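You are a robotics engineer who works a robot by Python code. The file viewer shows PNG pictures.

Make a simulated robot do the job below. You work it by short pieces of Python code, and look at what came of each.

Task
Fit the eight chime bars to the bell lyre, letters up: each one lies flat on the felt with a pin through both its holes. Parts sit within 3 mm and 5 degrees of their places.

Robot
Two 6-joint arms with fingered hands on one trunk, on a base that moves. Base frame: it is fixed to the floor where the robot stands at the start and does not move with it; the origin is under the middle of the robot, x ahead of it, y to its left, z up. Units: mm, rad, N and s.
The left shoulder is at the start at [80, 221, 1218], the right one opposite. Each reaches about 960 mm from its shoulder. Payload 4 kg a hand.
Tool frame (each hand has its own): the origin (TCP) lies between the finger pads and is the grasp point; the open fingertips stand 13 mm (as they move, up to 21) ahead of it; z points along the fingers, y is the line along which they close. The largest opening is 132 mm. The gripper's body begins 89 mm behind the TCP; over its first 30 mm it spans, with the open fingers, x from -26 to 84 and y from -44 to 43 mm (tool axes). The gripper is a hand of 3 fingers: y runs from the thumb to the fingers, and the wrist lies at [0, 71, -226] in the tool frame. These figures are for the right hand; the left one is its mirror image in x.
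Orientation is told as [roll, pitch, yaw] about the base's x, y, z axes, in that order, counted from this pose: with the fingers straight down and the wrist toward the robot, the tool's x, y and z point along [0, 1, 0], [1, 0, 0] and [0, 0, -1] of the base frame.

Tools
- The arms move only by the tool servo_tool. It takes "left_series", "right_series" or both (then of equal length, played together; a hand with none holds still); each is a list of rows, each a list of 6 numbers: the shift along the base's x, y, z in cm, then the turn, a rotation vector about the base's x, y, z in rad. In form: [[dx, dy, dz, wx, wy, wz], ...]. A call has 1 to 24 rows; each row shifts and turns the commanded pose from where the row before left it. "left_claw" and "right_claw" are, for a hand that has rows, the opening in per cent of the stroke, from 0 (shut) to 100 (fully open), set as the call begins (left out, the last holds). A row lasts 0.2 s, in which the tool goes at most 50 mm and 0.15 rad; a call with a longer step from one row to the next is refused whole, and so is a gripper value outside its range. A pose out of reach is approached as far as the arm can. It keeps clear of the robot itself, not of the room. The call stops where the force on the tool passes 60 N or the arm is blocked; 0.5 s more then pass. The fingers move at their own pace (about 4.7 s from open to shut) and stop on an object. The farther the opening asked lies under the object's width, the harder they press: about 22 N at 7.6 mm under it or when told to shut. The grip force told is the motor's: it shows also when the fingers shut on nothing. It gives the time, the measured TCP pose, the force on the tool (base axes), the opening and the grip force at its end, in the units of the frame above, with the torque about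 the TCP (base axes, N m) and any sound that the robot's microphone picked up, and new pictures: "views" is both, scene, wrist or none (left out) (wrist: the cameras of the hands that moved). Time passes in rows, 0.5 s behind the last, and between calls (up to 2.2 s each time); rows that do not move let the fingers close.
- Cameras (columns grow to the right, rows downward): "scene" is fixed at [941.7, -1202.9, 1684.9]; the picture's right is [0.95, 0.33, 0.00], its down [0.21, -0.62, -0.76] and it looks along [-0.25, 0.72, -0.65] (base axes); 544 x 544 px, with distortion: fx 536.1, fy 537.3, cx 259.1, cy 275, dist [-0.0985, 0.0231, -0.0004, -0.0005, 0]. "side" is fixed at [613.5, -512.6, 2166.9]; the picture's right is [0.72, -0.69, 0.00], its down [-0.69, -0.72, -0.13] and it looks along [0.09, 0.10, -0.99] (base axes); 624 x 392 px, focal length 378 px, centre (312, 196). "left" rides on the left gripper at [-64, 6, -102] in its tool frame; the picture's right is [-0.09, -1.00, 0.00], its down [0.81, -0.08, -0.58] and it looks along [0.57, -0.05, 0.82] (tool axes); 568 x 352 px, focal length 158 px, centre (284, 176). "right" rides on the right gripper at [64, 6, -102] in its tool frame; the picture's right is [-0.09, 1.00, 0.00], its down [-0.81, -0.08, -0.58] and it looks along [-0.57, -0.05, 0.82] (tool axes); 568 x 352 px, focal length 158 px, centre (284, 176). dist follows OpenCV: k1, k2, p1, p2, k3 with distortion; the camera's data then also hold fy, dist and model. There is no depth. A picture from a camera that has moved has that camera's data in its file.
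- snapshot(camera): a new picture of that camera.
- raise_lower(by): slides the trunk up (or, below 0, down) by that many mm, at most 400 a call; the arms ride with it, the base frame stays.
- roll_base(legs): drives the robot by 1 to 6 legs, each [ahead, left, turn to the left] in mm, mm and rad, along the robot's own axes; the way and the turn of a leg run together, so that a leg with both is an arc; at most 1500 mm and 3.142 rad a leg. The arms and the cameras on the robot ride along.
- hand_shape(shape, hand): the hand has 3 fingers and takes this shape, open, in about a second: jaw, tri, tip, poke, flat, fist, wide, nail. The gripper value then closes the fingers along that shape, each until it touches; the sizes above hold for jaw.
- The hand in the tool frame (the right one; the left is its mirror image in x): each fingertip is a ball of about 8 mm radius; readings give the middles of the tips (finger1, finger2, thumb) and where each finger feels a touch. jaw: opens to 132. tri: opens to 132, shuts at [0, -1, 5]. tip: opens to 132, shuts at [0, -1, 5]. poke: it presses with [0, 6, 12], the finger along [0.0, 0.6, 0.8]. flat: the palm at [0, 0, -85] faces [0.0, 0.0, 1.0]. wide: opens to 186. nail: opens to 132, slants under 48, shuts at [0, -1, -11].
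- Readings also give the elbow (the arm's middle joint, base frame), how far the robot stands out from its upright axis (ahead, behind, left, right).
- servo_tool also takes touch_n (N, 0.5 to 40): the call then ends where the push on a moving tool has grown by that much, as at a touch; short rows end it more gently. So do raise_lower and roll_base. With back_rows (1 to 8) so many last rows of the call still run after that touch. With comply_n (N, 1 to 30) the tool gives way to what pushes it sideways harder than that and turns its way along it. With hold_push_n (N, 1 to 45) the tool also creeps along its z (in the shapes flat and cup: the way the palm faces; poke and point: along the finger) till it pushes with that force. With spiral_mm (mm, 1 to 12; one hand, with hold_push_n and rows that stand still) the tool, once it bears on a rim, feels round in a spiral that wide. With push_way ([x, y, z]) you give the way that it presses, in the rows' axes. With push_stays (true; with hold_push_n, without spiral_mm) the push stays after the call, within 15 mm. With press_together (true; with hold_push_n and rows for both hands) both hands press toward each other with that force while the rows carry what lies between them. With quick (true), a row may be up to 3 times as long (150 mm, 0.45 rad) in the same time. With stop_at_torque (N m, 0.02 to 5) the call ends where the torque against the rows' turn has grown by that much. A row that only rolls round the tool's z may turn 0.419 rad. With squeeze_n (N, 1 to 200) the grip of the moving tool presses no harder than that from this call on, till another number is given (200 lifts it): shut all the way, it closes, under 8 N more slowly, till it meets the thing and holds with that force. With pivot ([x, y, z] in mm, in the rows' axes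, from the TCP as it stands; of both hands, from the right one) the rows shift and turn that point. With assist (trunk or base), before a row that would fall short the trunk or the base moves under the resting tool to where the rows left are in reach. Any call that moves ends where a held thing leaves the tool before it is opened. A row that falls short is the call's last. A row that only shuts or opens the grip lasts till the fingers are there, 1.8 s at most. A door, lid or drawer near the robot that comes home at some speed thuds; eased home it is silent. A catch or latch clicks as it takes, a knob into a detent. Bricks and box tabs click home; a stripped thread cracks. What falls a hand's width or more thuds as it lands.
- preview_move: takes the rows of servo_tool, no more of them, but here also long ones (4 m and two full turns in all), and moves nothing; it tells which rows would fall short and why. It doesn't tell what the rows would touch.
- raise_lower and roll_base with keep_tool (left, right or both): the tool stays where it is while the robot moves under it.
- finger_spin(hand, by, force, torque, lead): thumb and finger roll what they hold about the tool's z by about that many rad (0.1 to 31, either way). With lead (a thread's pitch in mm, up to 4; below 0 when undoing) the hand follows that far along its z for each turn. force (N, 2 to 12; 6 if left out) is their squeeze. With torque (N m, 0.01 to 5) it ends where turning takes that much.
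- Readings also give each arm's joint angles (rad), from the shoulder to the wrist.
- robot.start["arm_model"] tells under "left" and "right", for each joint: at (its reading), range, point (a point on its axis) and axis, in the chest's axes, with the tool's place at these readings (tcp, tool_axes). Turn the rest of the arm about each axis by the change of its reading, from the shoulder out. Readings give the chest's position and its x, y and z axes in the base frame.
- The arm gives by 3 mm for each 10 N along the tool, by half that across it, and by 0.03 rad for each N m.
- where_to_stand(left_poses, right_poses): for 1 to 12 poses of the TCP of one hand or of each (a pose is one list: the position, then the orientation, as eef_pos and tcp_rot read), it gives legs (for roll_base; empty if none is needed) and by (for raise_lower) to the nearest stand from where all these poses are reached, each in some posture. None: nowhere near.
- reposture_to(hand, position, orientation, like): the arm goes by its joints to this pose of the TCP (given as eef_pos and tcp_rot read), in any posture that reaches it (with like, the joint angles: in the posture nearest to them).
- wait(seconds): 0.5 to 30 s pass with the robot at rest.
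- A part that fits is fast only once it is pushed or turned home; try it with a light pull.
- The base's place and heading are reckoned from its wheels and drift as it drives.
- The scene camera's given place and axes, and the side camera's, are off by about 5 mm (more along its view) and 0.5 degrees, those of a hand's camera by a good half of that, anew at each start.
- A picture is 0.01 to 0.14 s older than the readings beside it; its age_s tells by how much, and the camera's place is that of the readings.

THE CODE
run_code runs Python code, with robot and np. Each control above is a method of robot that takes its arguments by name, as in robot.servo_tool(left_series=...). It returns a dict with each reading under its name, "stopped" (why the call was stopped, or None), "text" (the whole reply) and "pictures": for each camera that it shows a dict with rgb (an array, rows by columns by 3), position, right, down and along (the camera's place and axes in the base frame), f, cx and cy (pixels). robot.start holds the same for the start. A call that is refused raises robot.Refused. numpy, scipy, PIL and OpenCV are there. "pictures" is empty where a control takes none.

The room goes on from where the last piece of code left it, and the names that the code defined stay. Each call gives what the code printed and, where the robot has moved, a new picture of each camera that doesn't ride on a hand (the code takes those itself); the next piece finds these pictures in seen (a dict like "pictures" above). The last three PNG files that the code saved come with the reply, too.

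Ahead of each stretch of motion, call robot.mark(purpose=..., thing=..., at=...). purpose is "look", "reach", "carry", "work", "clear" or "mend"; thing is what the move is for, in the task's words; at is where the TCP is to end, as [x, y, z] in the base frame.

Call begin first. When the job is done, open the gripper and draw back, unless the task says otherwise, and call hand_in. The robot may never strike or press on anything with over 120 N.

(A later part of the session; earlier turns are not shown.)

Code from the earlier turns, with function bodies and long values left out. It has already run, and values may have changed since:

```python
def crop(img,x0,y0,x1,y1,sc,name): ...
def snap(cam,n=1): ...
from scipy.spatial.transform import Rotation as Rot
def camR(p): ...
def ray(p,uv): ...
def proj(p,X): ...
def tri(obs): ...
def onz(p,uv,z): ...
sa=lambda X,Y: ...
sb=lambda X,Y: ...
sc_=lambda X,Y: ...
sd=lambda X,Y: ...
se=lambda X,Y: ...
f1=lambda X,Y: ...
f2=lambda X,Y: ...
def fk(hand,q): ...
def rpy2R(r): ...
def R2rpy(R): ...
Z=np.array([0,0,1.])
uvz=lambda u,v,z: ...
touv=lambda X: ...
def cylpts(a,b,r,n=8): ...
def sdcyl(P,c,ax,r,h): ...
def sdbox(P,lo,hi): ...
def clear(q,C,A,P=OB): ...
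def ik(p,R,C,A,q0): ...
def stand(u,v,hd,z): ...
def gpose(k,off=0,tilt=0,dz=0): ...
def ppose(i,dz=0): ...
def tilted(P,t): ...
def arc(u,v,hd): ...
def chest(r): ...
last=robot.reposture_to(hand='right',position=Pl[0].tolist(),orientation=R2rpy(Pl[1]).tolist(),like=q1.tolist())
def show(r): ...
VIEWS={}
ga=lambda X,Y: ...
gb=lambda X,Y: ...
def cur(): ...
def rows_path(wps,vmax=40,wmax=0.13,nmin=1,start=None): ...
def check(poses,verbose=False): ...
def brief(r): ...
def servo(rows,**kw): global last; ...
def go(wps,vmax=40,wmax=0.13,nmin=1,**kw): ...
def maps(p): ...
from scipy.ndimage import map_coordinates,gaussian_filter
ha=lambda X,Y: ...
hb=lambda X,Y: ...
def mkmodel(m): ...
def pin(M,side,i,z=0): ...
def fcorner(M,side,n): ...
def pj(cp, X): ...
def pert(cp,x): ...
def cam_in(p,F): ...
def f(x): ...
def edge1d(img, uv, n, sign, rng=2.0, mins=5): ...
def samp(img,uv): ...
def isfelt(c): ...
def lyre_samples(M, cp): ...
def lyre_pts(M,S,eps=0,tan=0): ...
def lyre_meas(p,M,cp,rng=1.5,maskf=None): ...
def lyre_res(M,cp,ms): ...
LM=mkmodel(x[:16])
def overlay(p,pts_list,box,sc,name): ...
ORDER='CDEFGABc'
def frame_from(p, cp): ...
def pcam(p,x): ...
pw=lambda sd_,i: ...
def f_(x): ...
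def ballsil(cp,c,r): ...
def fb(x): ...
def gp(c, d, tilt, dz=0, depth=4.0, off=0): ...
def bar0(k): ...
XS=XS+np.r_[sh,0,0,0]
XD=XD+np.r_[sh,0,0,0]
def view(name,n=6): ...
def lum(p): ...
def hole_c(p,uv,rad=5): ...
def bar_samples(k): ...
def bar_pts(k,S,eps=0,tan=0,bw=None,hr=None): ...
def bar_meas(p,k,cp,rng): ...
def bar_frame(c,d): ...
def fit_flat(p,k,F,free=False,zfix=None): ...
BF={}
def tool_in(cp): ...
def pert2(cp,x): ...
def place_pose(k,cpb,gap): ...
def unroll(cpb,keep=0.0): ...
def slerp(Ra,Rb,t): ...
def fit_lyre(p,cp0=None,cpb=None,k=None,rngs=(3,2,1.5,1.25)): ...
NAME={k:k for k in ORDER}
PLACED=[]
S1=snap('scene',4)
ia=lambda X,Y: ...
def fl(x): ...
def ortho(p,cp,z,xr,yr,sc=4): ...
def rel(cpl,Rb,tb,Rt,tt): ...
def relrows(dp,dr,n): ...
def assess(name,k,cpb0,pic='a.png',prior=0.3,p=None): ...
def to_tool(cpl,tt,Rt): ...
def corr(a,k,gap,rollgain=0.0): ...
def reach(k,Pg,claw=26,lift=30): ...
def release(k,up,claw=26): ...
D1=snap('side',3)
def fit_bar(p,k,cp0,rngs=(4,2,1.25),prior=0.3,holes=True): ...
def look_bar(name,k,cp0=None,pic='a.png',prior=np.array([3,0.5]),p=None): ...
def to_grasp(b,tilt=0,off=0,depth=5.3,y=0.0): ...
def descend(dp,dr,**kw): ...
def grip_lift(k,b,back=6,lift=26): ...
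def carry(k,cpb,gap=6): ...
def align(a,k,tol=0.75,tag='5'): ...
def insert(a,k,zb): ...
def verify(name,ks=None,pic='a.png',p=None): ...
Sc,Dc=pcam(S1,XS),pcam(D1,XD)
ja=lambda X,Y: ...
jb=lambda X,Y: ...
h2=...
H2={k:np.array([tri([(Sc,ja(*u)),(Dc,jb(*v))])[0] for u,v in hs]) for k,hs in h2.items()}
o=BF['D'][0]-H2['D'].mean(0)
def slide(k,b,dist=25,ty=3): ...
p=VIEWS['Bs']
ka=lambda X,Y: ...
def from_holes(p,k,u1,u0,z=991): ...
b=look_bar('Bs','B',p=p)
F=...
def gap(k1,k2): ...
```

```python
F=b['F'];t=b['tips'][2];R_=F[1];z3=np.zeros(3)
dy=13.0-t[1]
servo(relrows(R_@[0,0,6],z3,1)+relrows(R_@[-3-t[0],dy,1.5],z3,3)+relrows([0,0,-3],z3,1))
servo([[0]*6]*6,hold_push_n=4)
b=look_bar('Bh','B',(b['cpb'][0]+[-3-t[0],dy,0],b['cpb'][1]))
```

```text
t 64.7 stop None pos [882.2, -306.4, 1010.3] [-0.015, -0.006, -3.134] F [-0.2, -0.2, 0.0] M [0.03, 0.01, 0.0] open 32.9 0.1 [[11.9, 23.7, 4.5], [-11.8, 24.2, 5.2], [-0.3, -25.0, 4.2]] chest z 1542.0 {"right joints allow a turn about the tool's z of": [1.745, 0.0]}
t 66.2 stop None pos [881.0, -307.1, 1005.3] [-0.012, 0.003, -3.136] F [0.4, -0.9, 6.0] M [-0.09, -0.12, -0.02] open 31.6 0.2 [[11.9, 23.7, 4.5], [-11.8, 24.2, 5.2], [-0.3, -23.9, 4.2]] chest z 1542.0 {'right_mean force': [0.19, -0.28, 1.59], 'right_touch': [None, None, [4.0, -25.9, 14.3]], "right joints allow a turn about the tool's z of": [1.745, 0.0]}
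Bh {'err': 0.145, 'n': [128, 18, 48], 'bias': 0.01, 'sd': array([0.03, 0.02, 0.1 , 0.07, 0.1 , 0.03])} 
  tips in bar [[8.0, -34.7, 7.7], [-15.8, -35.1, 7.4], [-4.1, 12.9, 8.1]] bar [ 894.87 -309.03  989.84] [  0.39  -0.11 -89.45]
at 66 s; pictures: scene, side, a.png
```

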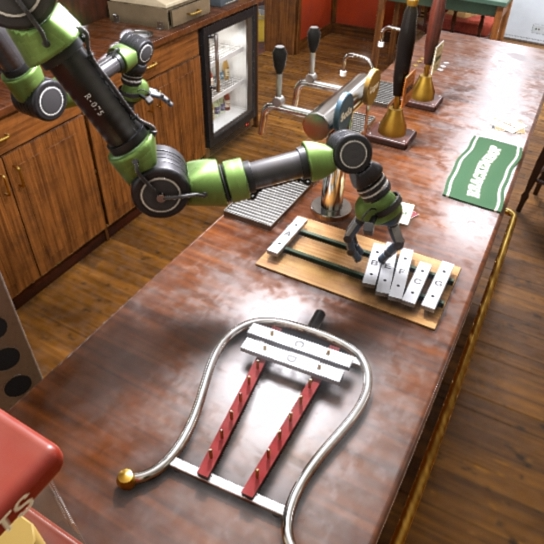

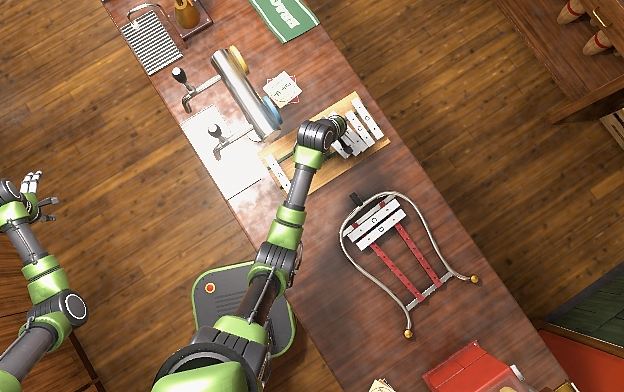

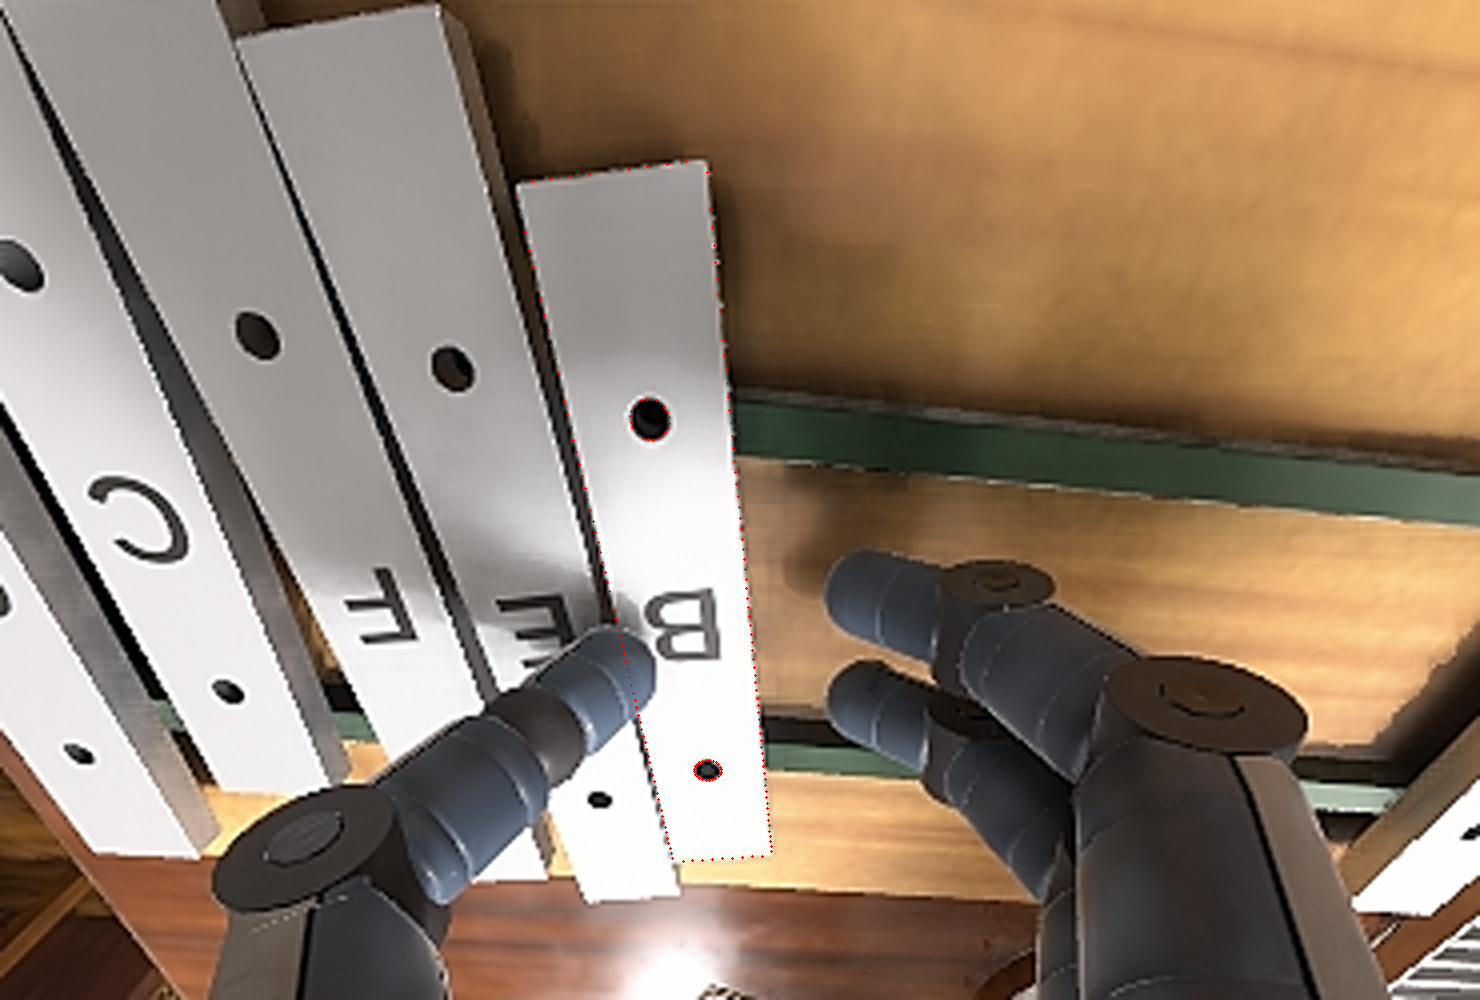

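```python
yv=b['F'][1][:,1]*[1,1,0]
servo(relrows(-yv*3,z3,3)+relrows(-yv*5,z3,2),hold_push_n=4)
def find_bar(p,k,cp0):
    I=gaussian_filter(lum(p),1.2)-gaussian_filter(lum(p),5);s_=LM['s'][ORDER.index(k)]/2;best=(1e9,None)
    for y1 in np.arange(-12,12.1,0.5):
        for y0 in np.arange(-12,12.1,0.5):
            for dx in(-3,-1.5,0,1.5,3):
                u=pj(cp0,[[s_+dx,y1,0],[-s_+dx,y0,0]]);v=map_coordinates(I,[u[:,1]-.5,u[:,0]-.5],order=1).sum()
                if v<best[0]:best=(v,dx,y1,y0)
    _,dx,y1,y0=best;Rz=Rot.from_euler('z',np.arcsin((y1-y0)/2/s_)).as_matrix();print(best)
    return (cp0[0]-[dx,(y1+y0)/2,0])@Rz,Rz.T@cp0[1]
p=view('Bh2');b=look_bar('Bh2','B',find_bar(p,'B',b['cpb']),p=p,prior=0.3)
```

```text
t 67.9 stop None pos [872.8, -305.9, 1003.2] [-0.015, -0.001, -3.134] F [0.4, 0.3, 2.1] M [-0.01, -0.04, -0.01] open 32.1 0.1 [[11.9, 23.7, 4.5], [-11.8, 24.2, 5.2], [-0.8, -24.6, 4.7]] chest z 1542.7 {'right_touch': [None, None, [1.2, -26.3, 14.5]], "right joints allow a turn about the tool's z of": [1.745, 0.0]}
(np.float64(-262.8608958233531), -1.5, np.float64(3.5), np.float64(4.5))
Bh2 {'err': 0.169, 'n': [125, 18, 48], 'bias': 0.02, 'sd': array([0.03, 0.03, 0.11, 0.47, 0.11, 0.03])} 
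  tips in bar [[7.9, -38.8, 6.9], [-15.8, -39.2, 6.5], [-4.6, 9.6, 6.6]] bar [ 889.08 -309.16  990.9 ] [  0.2   -0.   -89.38]
at 68 s; pictures: scene, side, a.png
```

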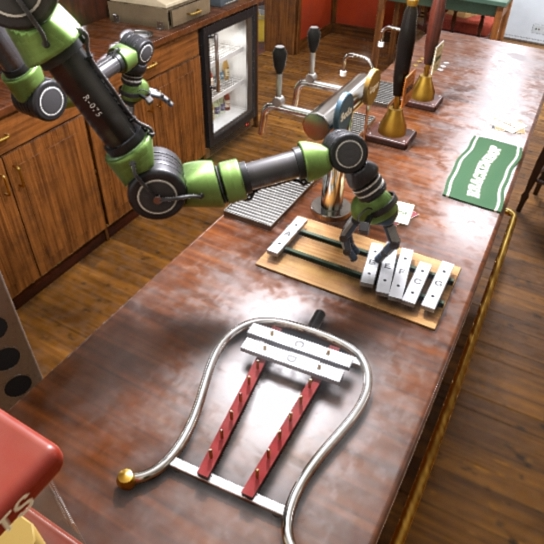

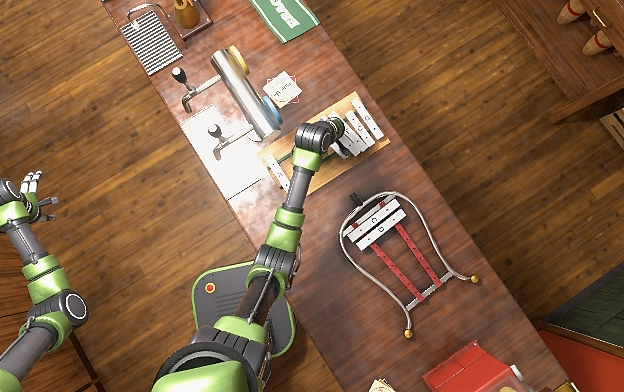

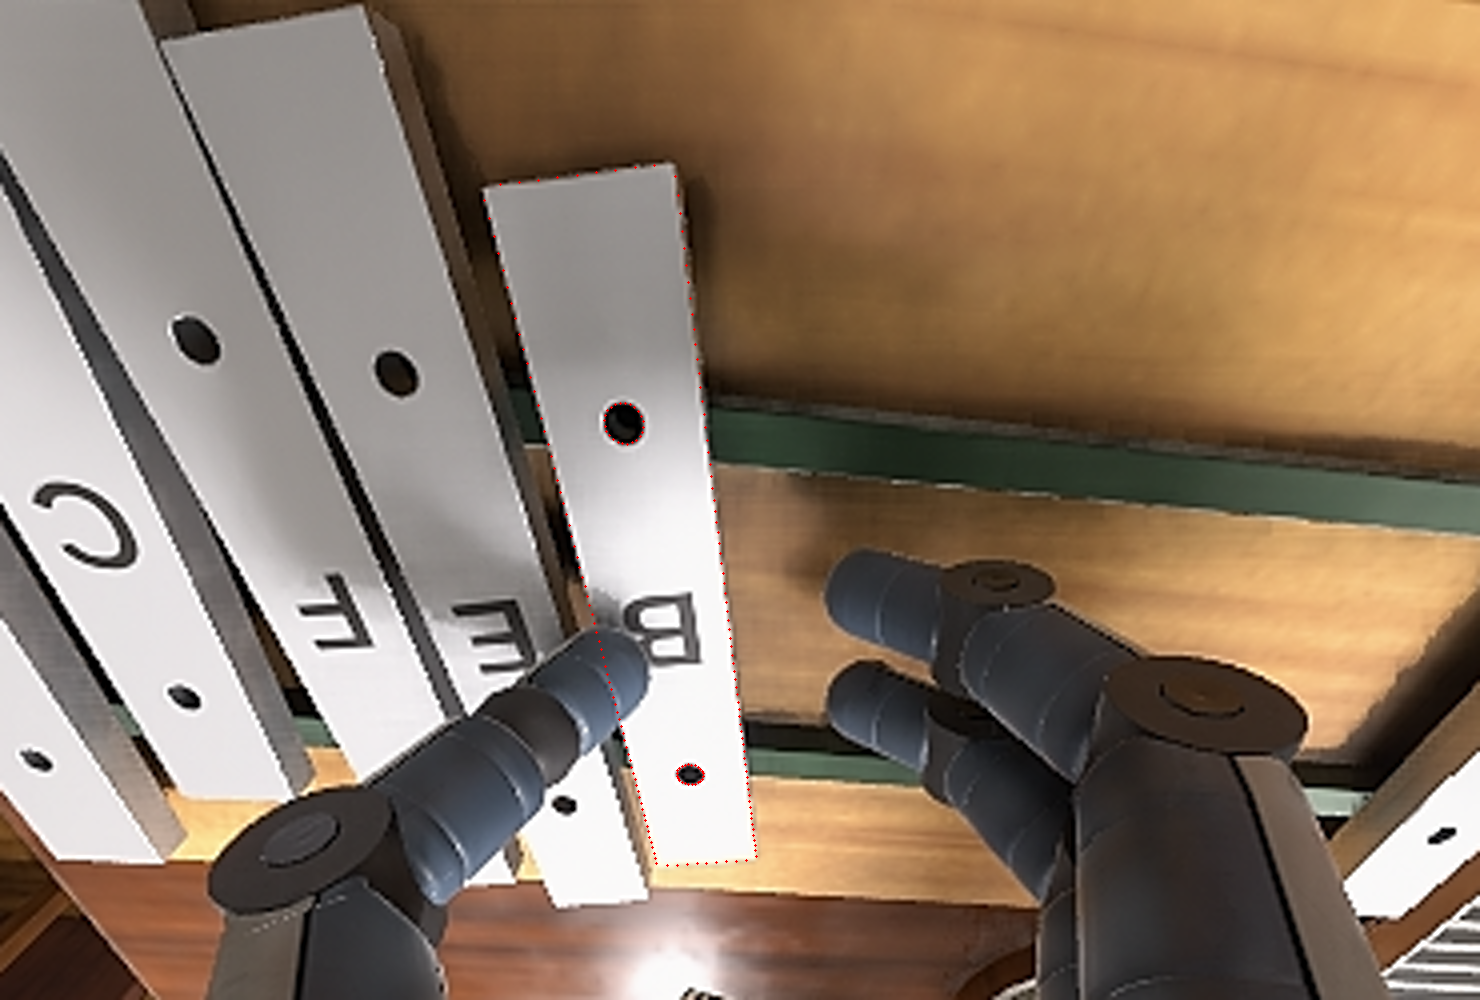

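```python
servo(relrows(-yv*18,np.array([0,0,-0.03]),5),hold_push_n=2.5)
p=view('Bh3');b=look_bar('Bh3','B',find_bar(p,'B',b['cpb']),p=p,prior=0.5);BF['B']=b['F']
BF['E']=fit_flat(p,'E',BF['E'],zfix=BF['B'][0][2])[0];print(gap('B','E'))
```

```text
t 69.5 stop None pos [855.8, -306.7, 1002.2] [-0.017, -0.003, 3.113] F [1.0, -0.2, 1.8] M [-0.03, -0.02, -0.03] open 32.9 0.1 [[11.9, 23.7, 4.5], [-11.8, 24.2, 5.2], [0.1, -24.0, 4.1]] chest z 1542.7 {'right_touch': [None, None, [1.0, -25.6, 12.5]], "right joints allow a turn about the tool's z of": [1.571, 0.0]}
(np.float64(-263.91086436538103), 0, np.float64(-2.5), np.float64(-1.5))
Bh3 {'err': 0.164, 'n': [127, 18, 48], 'bias': 0.01, 'sd': array([0.04, 0.03, 0.11, 0.34, 0.1 , 0.03])} 
  tips in bar [[7.9, -37.2, 6.1], [-15.8, -37.6, 5.8], [-3.6, 10.5, 6.4]] bar [ 870.59 -310.05  991.63] [  0.19  -0.05 -91.14]
[24.0, 25.4, 26.1, 26.7, 28.2]
at 70 s; pictures: scene, side, a.png
```

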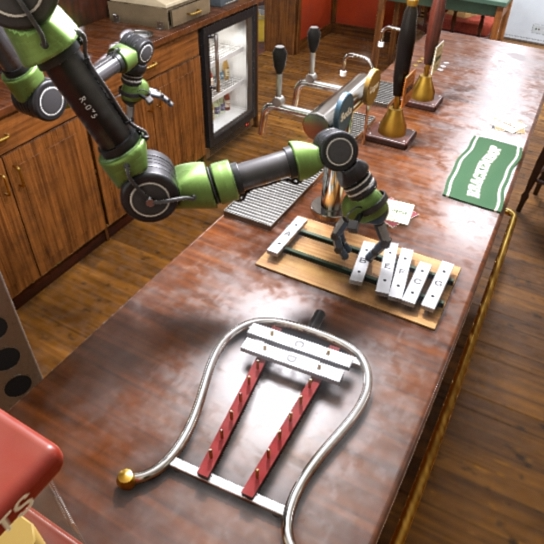

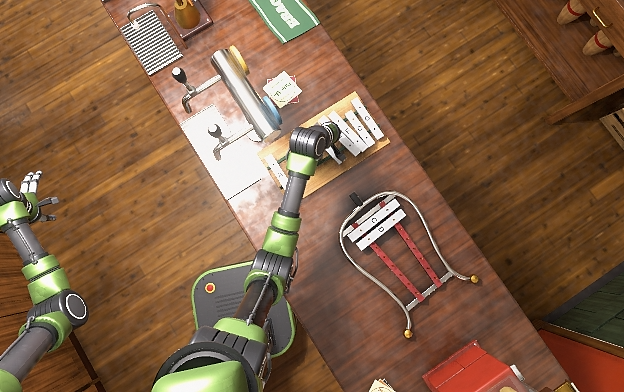

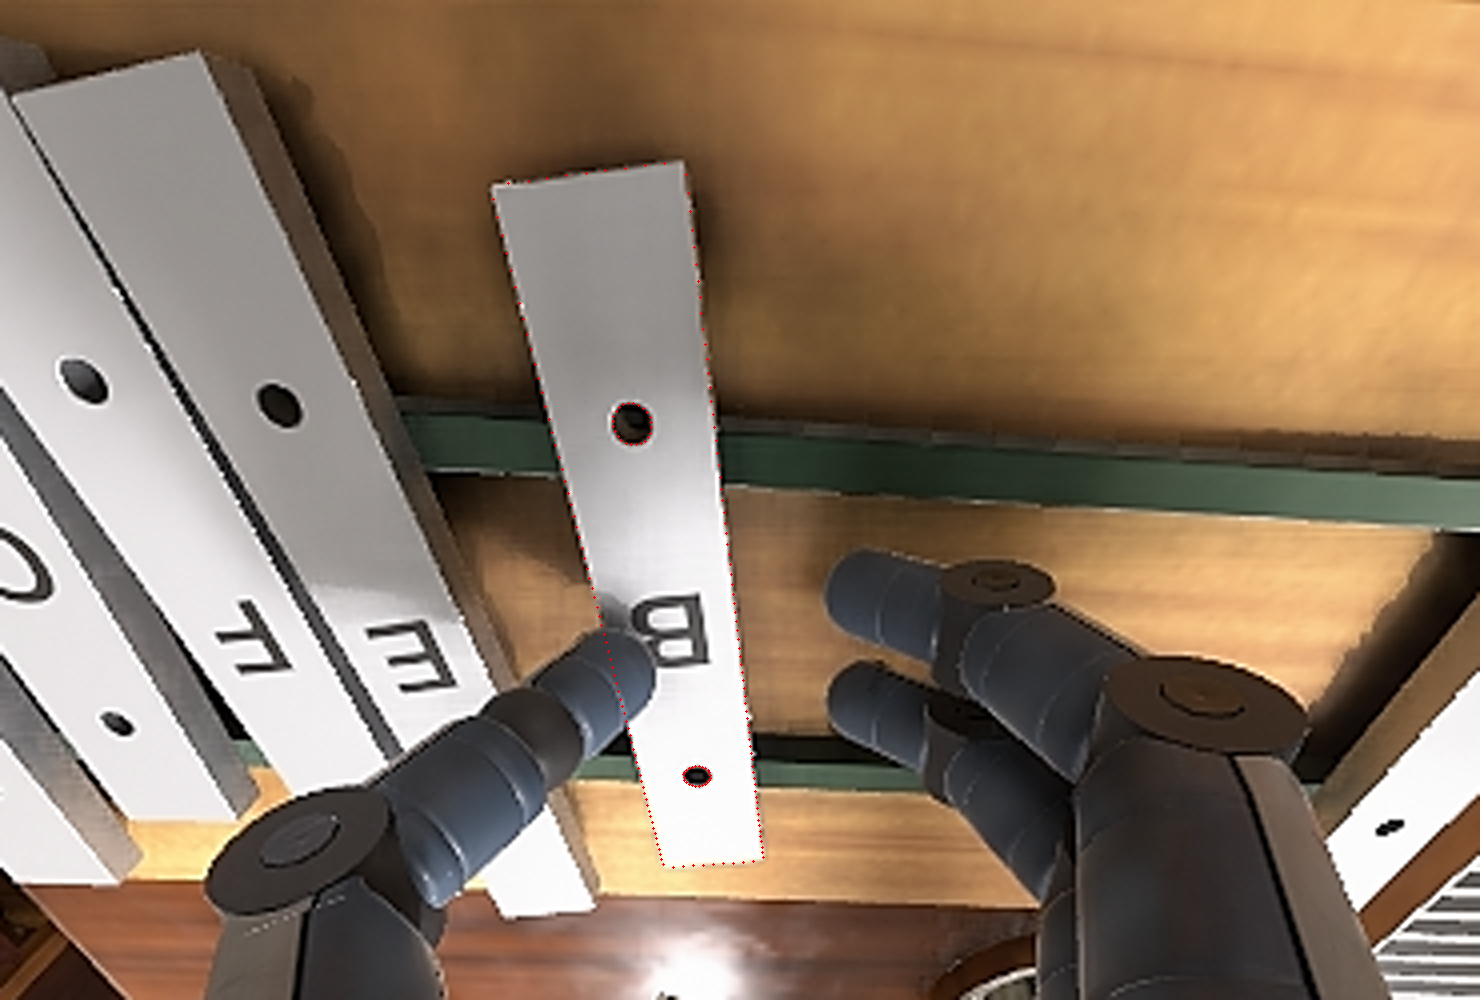

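```python
def straddle(k,b,y=-0.3):
    dp,dr,cpn=to_grasp(b,0,0,5.3,y);robot.mark(purpose='reach',thing='chime bar '+NAME[k],at=(cur()[0]+dp).round().tolist())
    h=dp*[1,1,0]+Z*1.5
    servo(relrows(h,dr,2)+relrows(dp-h,z3,3))
    return look_bar(k+'1',k,cpn,pic='b.png')
def held_ok(b): return b['ib']['err']<0.25 and b['tips'][:,2].max()<-3 and b['tips'][:,2].min()>-9 and 22<last['right_opening']<28
b=straddle('B',b)
assert abs(b['tp'][1])<3 and abs(b['tp'][2]+0.7)<2.5
b=grip_lift('B',b,back=4);assert held_ok(b)
carry('B',b['cpb']);a=assess('B4','B',b['cpb'])
```

```text
t 71.0 stop None pos [869.1, -309.9, 991.3] [0.001, 0.0, 3.122] F [0.5, -0.4, 0.0] M [0.0, 0.02, 0.0] open 31.0 0.0 [[11.9, 23.7, 4.5], [-11.8, 24.2, 5.2], [0.1, -24.0, 4.1]] chest z 1542.7 {"right joints allow a turn about the tool's z of": [1.745, 0.0]}
B1 {'err': 0.17, 'n': [140, 18, 48], 'bias': -0.03, 'sd': array([0.03, 0.02, 0.09, 0.07, 0.09, 0.02])} 
  tips in bar [[10.9, -23.7, -5.1], [-12.8, -24.2, -5.8], [-1.0, 24.0, -4.7]] bar [ 870.94 -309.48  991.4 ] [  0.08  -0.03 -91.13]
t 72.3 stop None pos [867.9, -310.0, 990.6] [0.001, 0.0, 3.122] F [-0.9, 1.0, 0.0] M [-0.03, 0.02, -0.03] open 22.5 12.9 [[11.8, 19.7, 5.0], [-11.9, 20.1, 4.5], [-0.1, -18.3, 4.2]] chest z 1542.7 {'right_mean force': [-0.25, 0.11, 0.06], 'right_touch': [[12.3, 14.3, 5.6], [-10.8, 13.8, 5.2], [-0.2, -11.7, 4.5]], "right joints allow a turn about the tool's z of": [1.745, 0.0]}
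B2 {'err': 0.171, 'n': [137, 18, 48], 'bias': -0.04, 'sd': array([0.03, 0.02, 0.09, 0.77, 0.08, 0.02])} 
  tips in bar [[10.7, -19.1, -6.3], [-13.0, -19.5, -5.8], [-1.3, 18.9, -6.4]] bar [ 868.93 -309.92  992.45] [  1.37   0.23 -91.06]
t 73.4 stop None pos [868.5, -314.0, 1016.4] [0.001, 0.002, 3.122] F [0.3, 0.1, -1.2] M [-0.01, 0.02, 0.0] open 22.5 13.0 [[11.8, 19.7, 5.0], [-11.9, 20.1, 4.5], [-0.1, -18.3, 4.2]] chest z 1542.7 {'right_touch': [[12.0, 13.3, 4.3], [-11.8, 14.4, 4.9], [-0.6, -12.5, 4.1]], "right joints allow a turn about the tool's z of": [1.571, 0.0]}
B3 {'err': 0.186, 'n': [137, 18, 48], 'bias': -0.05, 'sd': array([0.03, 0.02, 0.09, 0.56, 0.08, 0.02])} 
  tips in bar [[10.7, -19.1, -5.9], [-13.0, -19.5, -5.5], [-1.2, 18.9, -6.3]] bar [ 868.71 -315.71 1017.16] [  1.88   0.18 -91.13]
rows 21 clearance,margin (np.float64(35.7), np.float64(0.08))
t 78.2 stop None pos [786.9, -799.0, 1020.2] [0.001, 0.004, 1.469] F [-0.4, 0.1, -0.5] M [-0.01, 0.01, 0.03] open 22.4 12.8 [[11.8, 19.7, 5.0], [-11.9, 20.1, 4.5], [-0.1, -18.3, 4.2]] chest z 1542.5 {'right_touch': [[12.3, 14.1, 4.5], [-11.8, 13.9, 4.5], [0.1, -12.1, 4.7]], "right joints allow a turn about the tool's z of": [0.698, -0.698]}
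bar {'err': 0.135, 'n': [135, 18, 48], 'bias': -0.02, 'sd': array([0.02, 0.02, 0.08, 0.55, 0.07, 0.02])}
lyre {'x': array([ 0.26,  1.3 , -0.35,  0.15, -0.05, -0.06]), 'err': 0.097, 'n': [125, 81, 7], 'sd': array([0.14, 0.13, 0.1 , 0.05, 0.06, 0.02])}
hole bottoms - pin tops: near [-0.38 -0.61  4.89] far [-0.38 -0.83  4.98] rot deg [-1.29 -0.06 -0.16]
tips in bar [[10.6, -19.4, -5.9], [-13.1, -19.8, -5.4], [-1.4, 18.6, -6.0]]
at 78 s; pictures: scene, side, b.png, a.png
```

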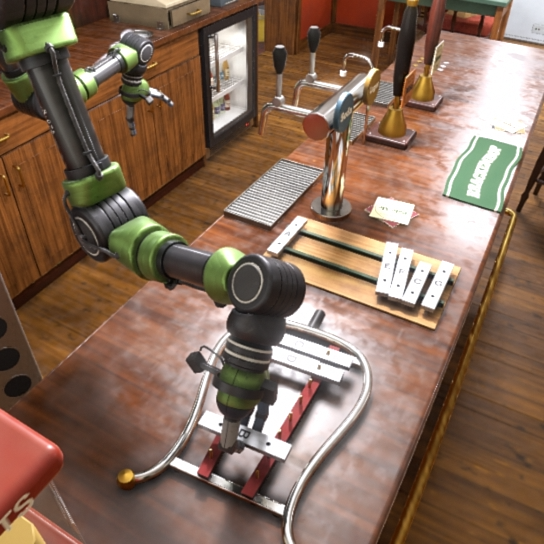

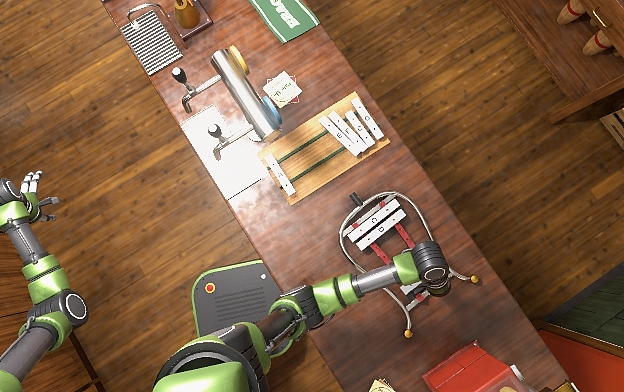

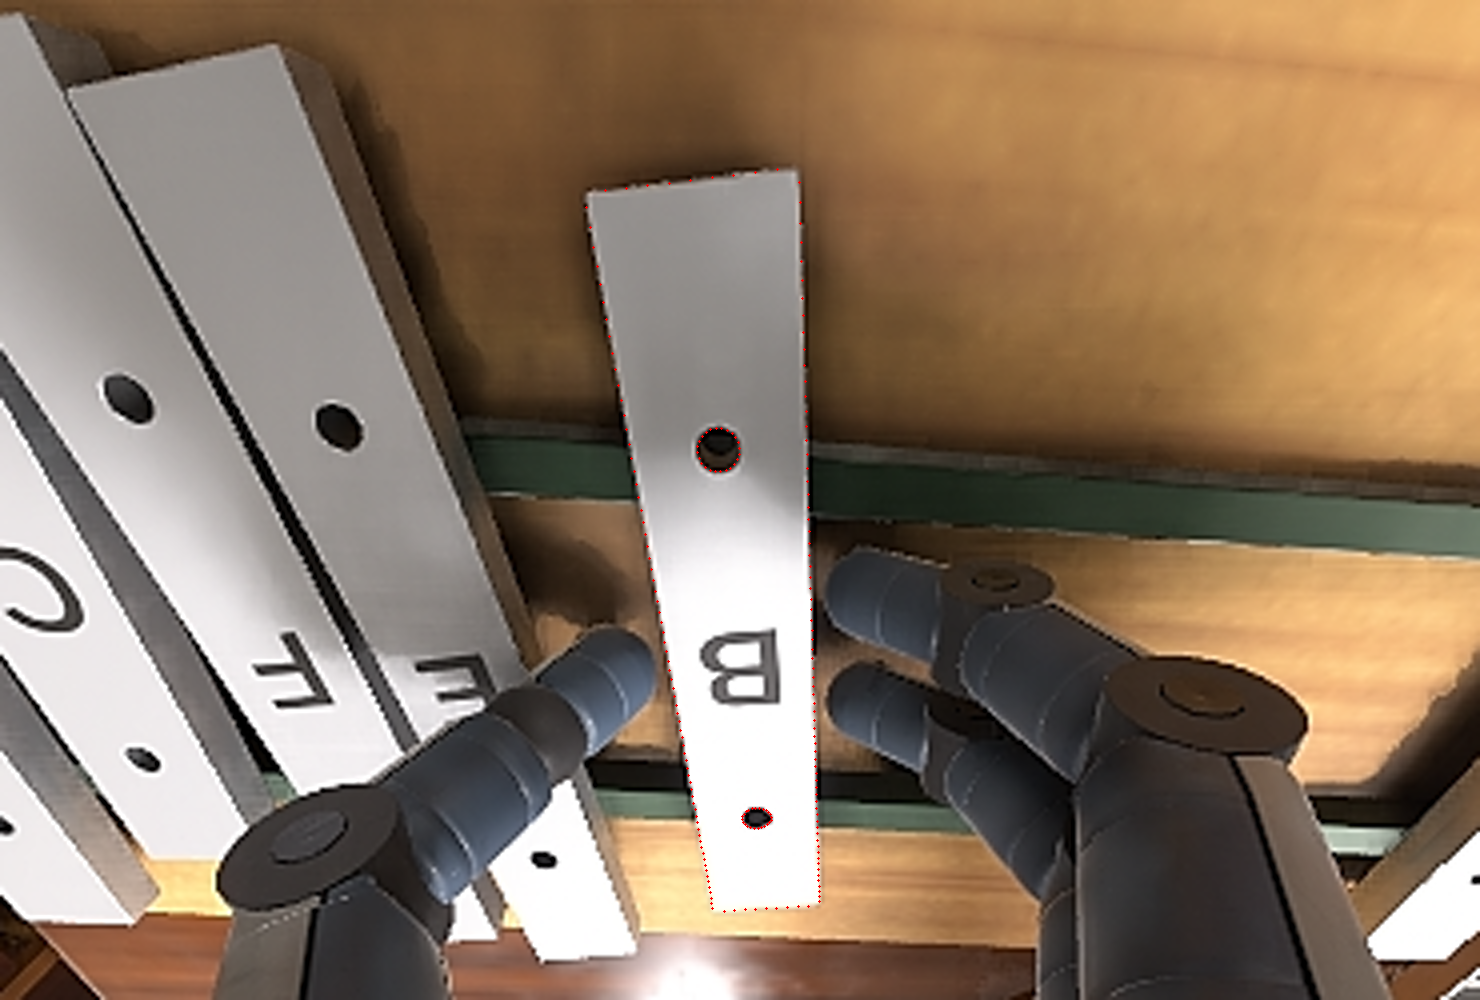

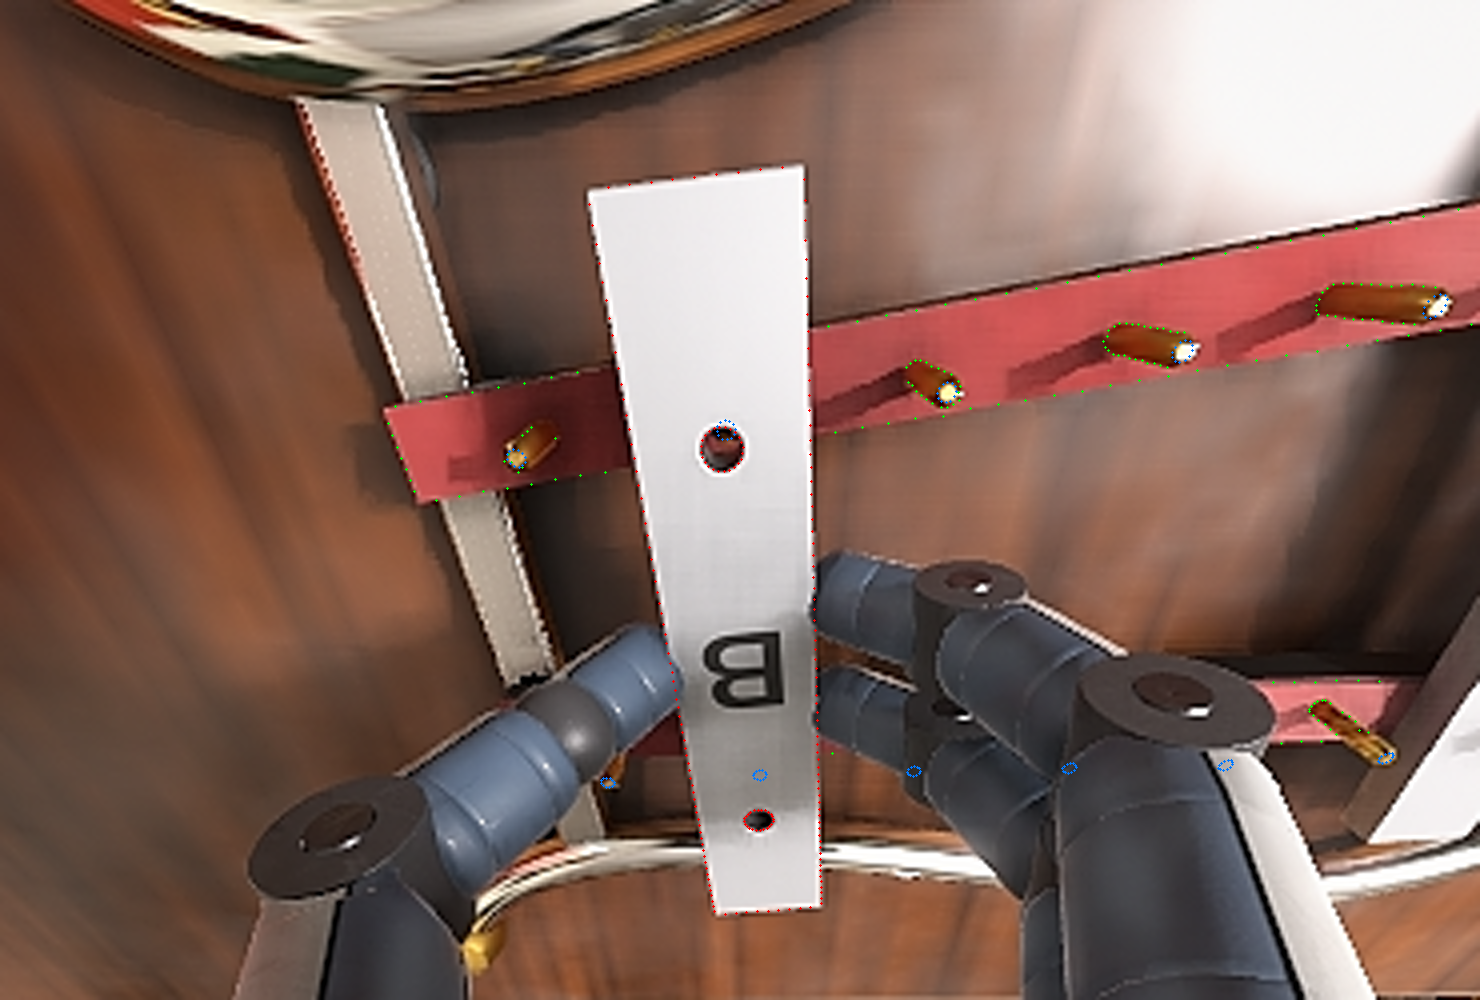

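```python
def finish(a,k,zb,up):
    a=align(a,k)
    assert np.linalg.norm(a['hs'][:,:2],axis=1).max()<0.9
    a=insert(a,k,zb);globals()['a']=a
    assert a['hs'][:,2].max()<-4 and np.linalg.norm(a['hs'][:,:2],axis=1).max()<1.5
    release(k,up);PLACED.append(k)
    verify(k+'7',[k],pic='b.png')
finish(a,'B',0.3,28)
```

```text
t 79.2 stop None pos [786.9, -798.6, 1017.5] [0.001, 0.004, 1.47] F [0.4, -0.1, -1.1] M [-0.02, 0.02, 0.03] open 22.4 12.8 [[11.8, 19.7, 5.0], [-11.9, 20.1, 4.5], [-0.1, -18.3, 4.2]] chest z 1542.5 {'right_touch': [[12.1, 13.2, 5.0], [-12.5, 14.1, 4.8], [0.4, -11.8, 3.7]], "right joints allow a turn about the tool's z of": [0.698, -0.698]}
bar {'err': 0.137, 'n': [135, 18, 48], 'bias': -0.02, 'sd': array([0.02, 0.02, 0.08, 0.49, 0.07, 0.02])}
lyre {'x': array([-0.89, -0.02, -0.26,  0.18, -0.02, -0.15]), 'err': 0.103, 'n': [119, 84, 7], 'sd': array([0.14, 0.13, 0.12, 0.05, 0.06, 0.02])}
hole bottoms - pin tops: near [ 0.16 -0.73  2.82] far [ 0.16 -0.93  2.9 ] rot deg [-1.14 -0.06 -0.15]
tips in bar [[10.6, -19.3, -6.0], [-13.1, -19.8, -5.5], [-1.4, 18.7, -5.9]]
t 79.8 stop None pos [788.8, -795.3, 1018.1] [0.001, 0.004, 1.47] F [-0.8, -0.3, -0.2] M [0.0, -0.02, -0.01] open 22.4 12.9 [[11.8, 19.7, 5.0], [-11.9, 20.1, 4.5], [-0.1, -18.3, 4.2]] chest z 1542.5 {'right_touch': [[11.9, 13.9, 5.1], [-11.3, 14.5, 4.6], [0.1, -11.8, 3.6]], "right joints allow a turn about the tool's z of": [0.698, -0.698]}
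bar {'err': 0.134, 'n': [134, 18, 48], 'bias': -0.04, 'sd': array([0.02, 0.02, 0.08, 0.48, 0.07, 0.02])}
lyre {'x': array([ 0.6 , -0.58, -0.9 ,  0.14,  0.02, -0.14]), 'err': 0.101, 'n': [123, 84, 7], 'sd': array([0.13, 0.14, 0.11, 0.05, 0.06, 0.02])}
hole bottoms - pin tops: near [ 0.49 -0.02  2.33] far [ 0.49 -0.19  2.39] rot deg [-1.01 -0.04 -0.12]
tips in bar [[10.6, -19.3, -6.1], [-13.1, -19.7, -5.6], [-1.4, 18.7, -6.0]]
t 81.8 stop None pos [787.3, -797.0, 993.4] [0.004, 0.004, 1.48] F [-1.4, -1.5, -0.3] M [-0.02, 0.0, 0.0] open 21.9 12.3 [[12.6, 18.2, 5.7], [-12.3, 19.0, 4.6], [-0.4, -18.6, 3.8]] chest z 1542.5 {'right_touch': [[12.1, 14.0, 4.8], [-11.0, 12.8, 4.7], [-1.2, -11.4, 4.7]], "right joints allow a turn about the tool's z of": [0.698, -0.698]}
bar {'err': 0.164, 'n': [135, 16, 36], 'bias': -0.08, 'sd': array([0.03, 0.03, 0.11, 0.98, 0.11, 0.02])}
lyre {'x': array([ 0.78, -0.2 ,  0.77,  0.1 , -0.04, -0.15]), 'err': 0.119, 'n': [150, 85, 7], 'sd': array([0.09, 0.09, 0.07, 0.03, 0.05, 0.01])}
hole bottoms - pin tops: near [  0.65   0.29 -20.08] far [  0.65   0.3  -19.4 ] rot deg [-2.51 -0.51 -0.  ]
tips in bar [[11.5, -18.3, -6.5], [-13.4, -19.3, -5.6], [-1.8, 18.4, -6.3]]
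t 84.2 stop None pos [788.8, -795.6, 1023.7] [0.003, 0.006, 1.48] F [-0.5, 0.0, -0.4] M [0.02, 0.03, 0.0] open 34.8 0.0 [[11.8, 24.8, 5.0], [-11.6, 25.2, 5.4], [-0.1, -26.3, 4.3]] chest z 1542.5 {"right joints allow a turn about the tool's z of": [0.524, -0.698]}
lyre {'x': array([-0.81,  0.54, -0.24,  0.18, -0.07, -0.13]), 'err': 0.11, 'n': [137, 88, 7], 'sd': array([0.18, 0.14, 0.1 , 0.05, 0.08, 0.01])}
B off [ 0.66  0.61 -0.45] rot [ 0.   -0.2   0.02] 0.154 [140, 18, 0]
at 84 s; pictures: scene, side, a.png, b.png
```

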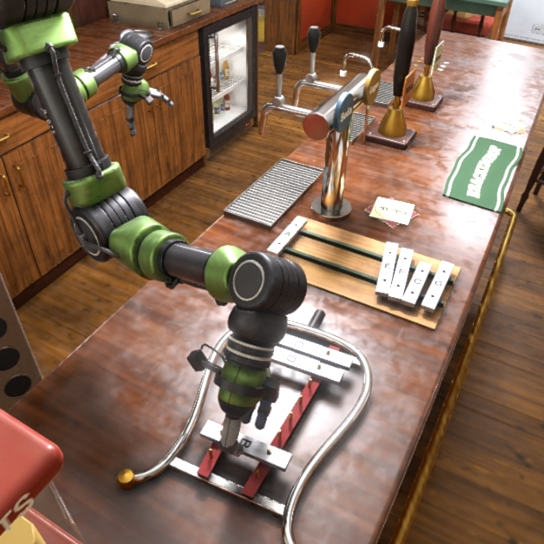

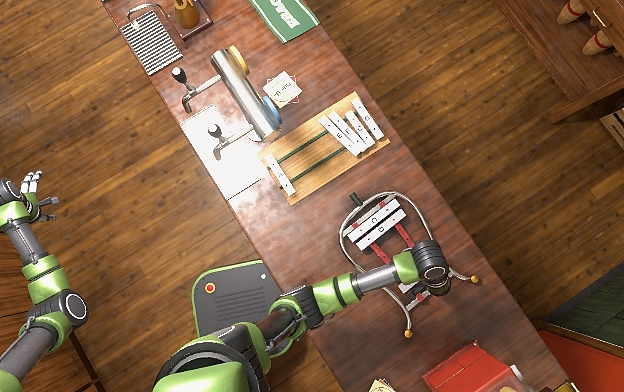

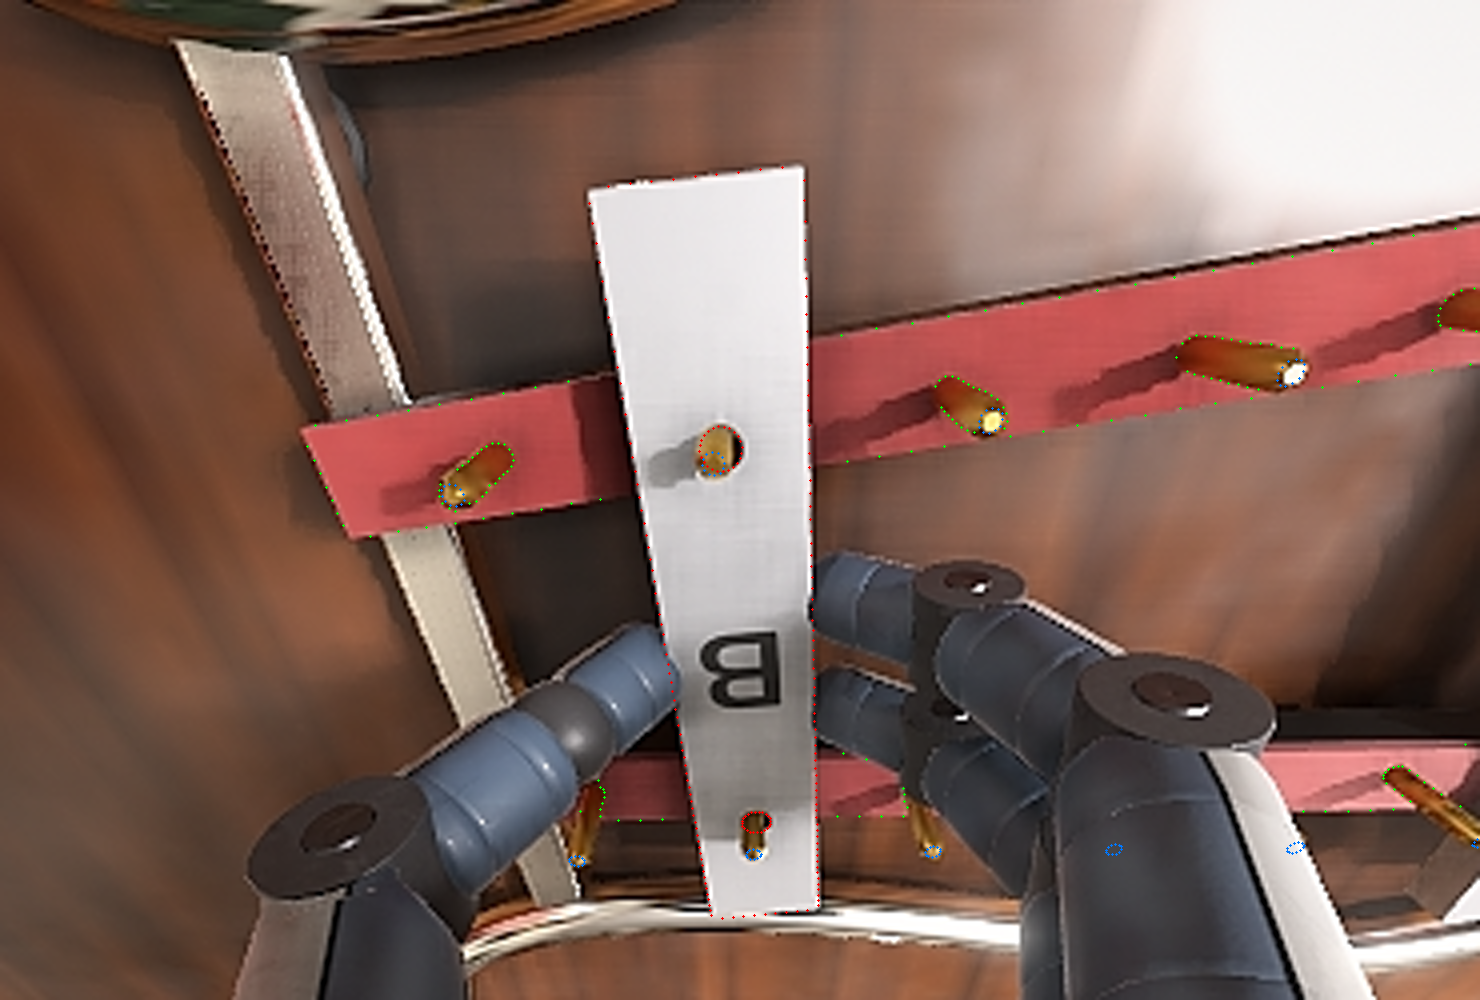

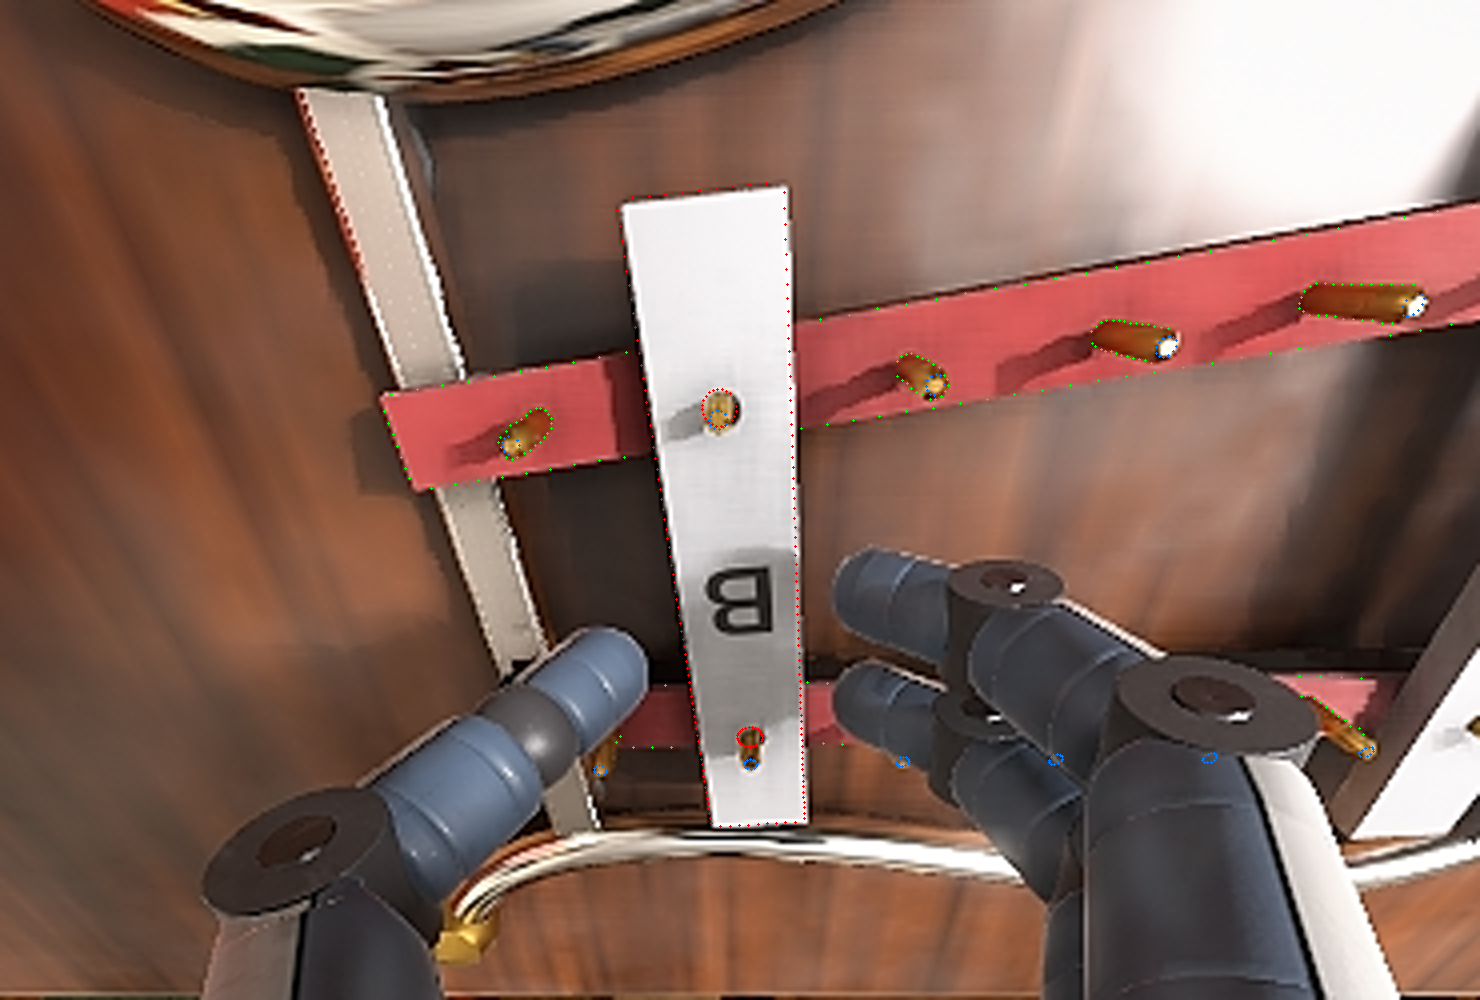

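```python
F=BF['E'];Pg=gp(F[0]-F[1][:,1]*12,F[1][:,0],0,dz=24,depth=5.5,off=-2);Pg=(Pg[0],Rot.from_euler('z',-0.025).as_matrix()@Pg[1])
reach('E',Pg,claw=24)
b=look_bar('E0','E');BF['E']=b['F'];p=b['p']
for k in 'Fc':
    F,x,er,n,e=fit_flat(p,k,BF[k],zfix=BF['E'][0][2]);print(k,F[0],x[:4],er,n);BF[k]=F
print(gap('E','F'),gap('F','c'))
```

```text
rows 16 clearance,margin (np.float64(44.3), np.float64(0.05))
t 87.9 stop None pos [907.2, -310.5, 1012.6] [0.006, -0.004, -3.136] F [-0.1, -0.5, 0.1] M [-0.01, -0.01, -0.03] open 30.9 0.0 [[11.8, 24.0, 4.6], [-12.6, 24.2, 4.5], [0.3, -24.2, 3.2]] chest z 1542.0 {"right joints allow a turn about the tool's z of": [2.094, 0.0]}
E0 {'err': 0.186, 'n': [127, 18, 48], 'bias': 0.13, 'sd': array([0.04, 0.03, 0.09, 0.07, 0.09, 0.03])} 
  tips in bar [[11.0, -37.6, 17.0], [-13.4, -37.1, 16.9], [0.8, 10.9, 18.1]] bar [ 922.89 -309.83  991.32] [  0.01   0.21 -88.02]
F [ 953.16 -318.04  991.32] [-0.19  1.3   1.41  0.  ] 0.11604913965921171 162
c [ 987.61 -338.01  991.32] [-0.88  0.69  0.32  0.  ] 0.13450006341033105 188
[6.0, 4.6, 4.0, 3.4, 2.0] [14.2, 10.5, 8.9, 7.3, 3.5]
at 88 s; pictures: scene, side, a.png
```

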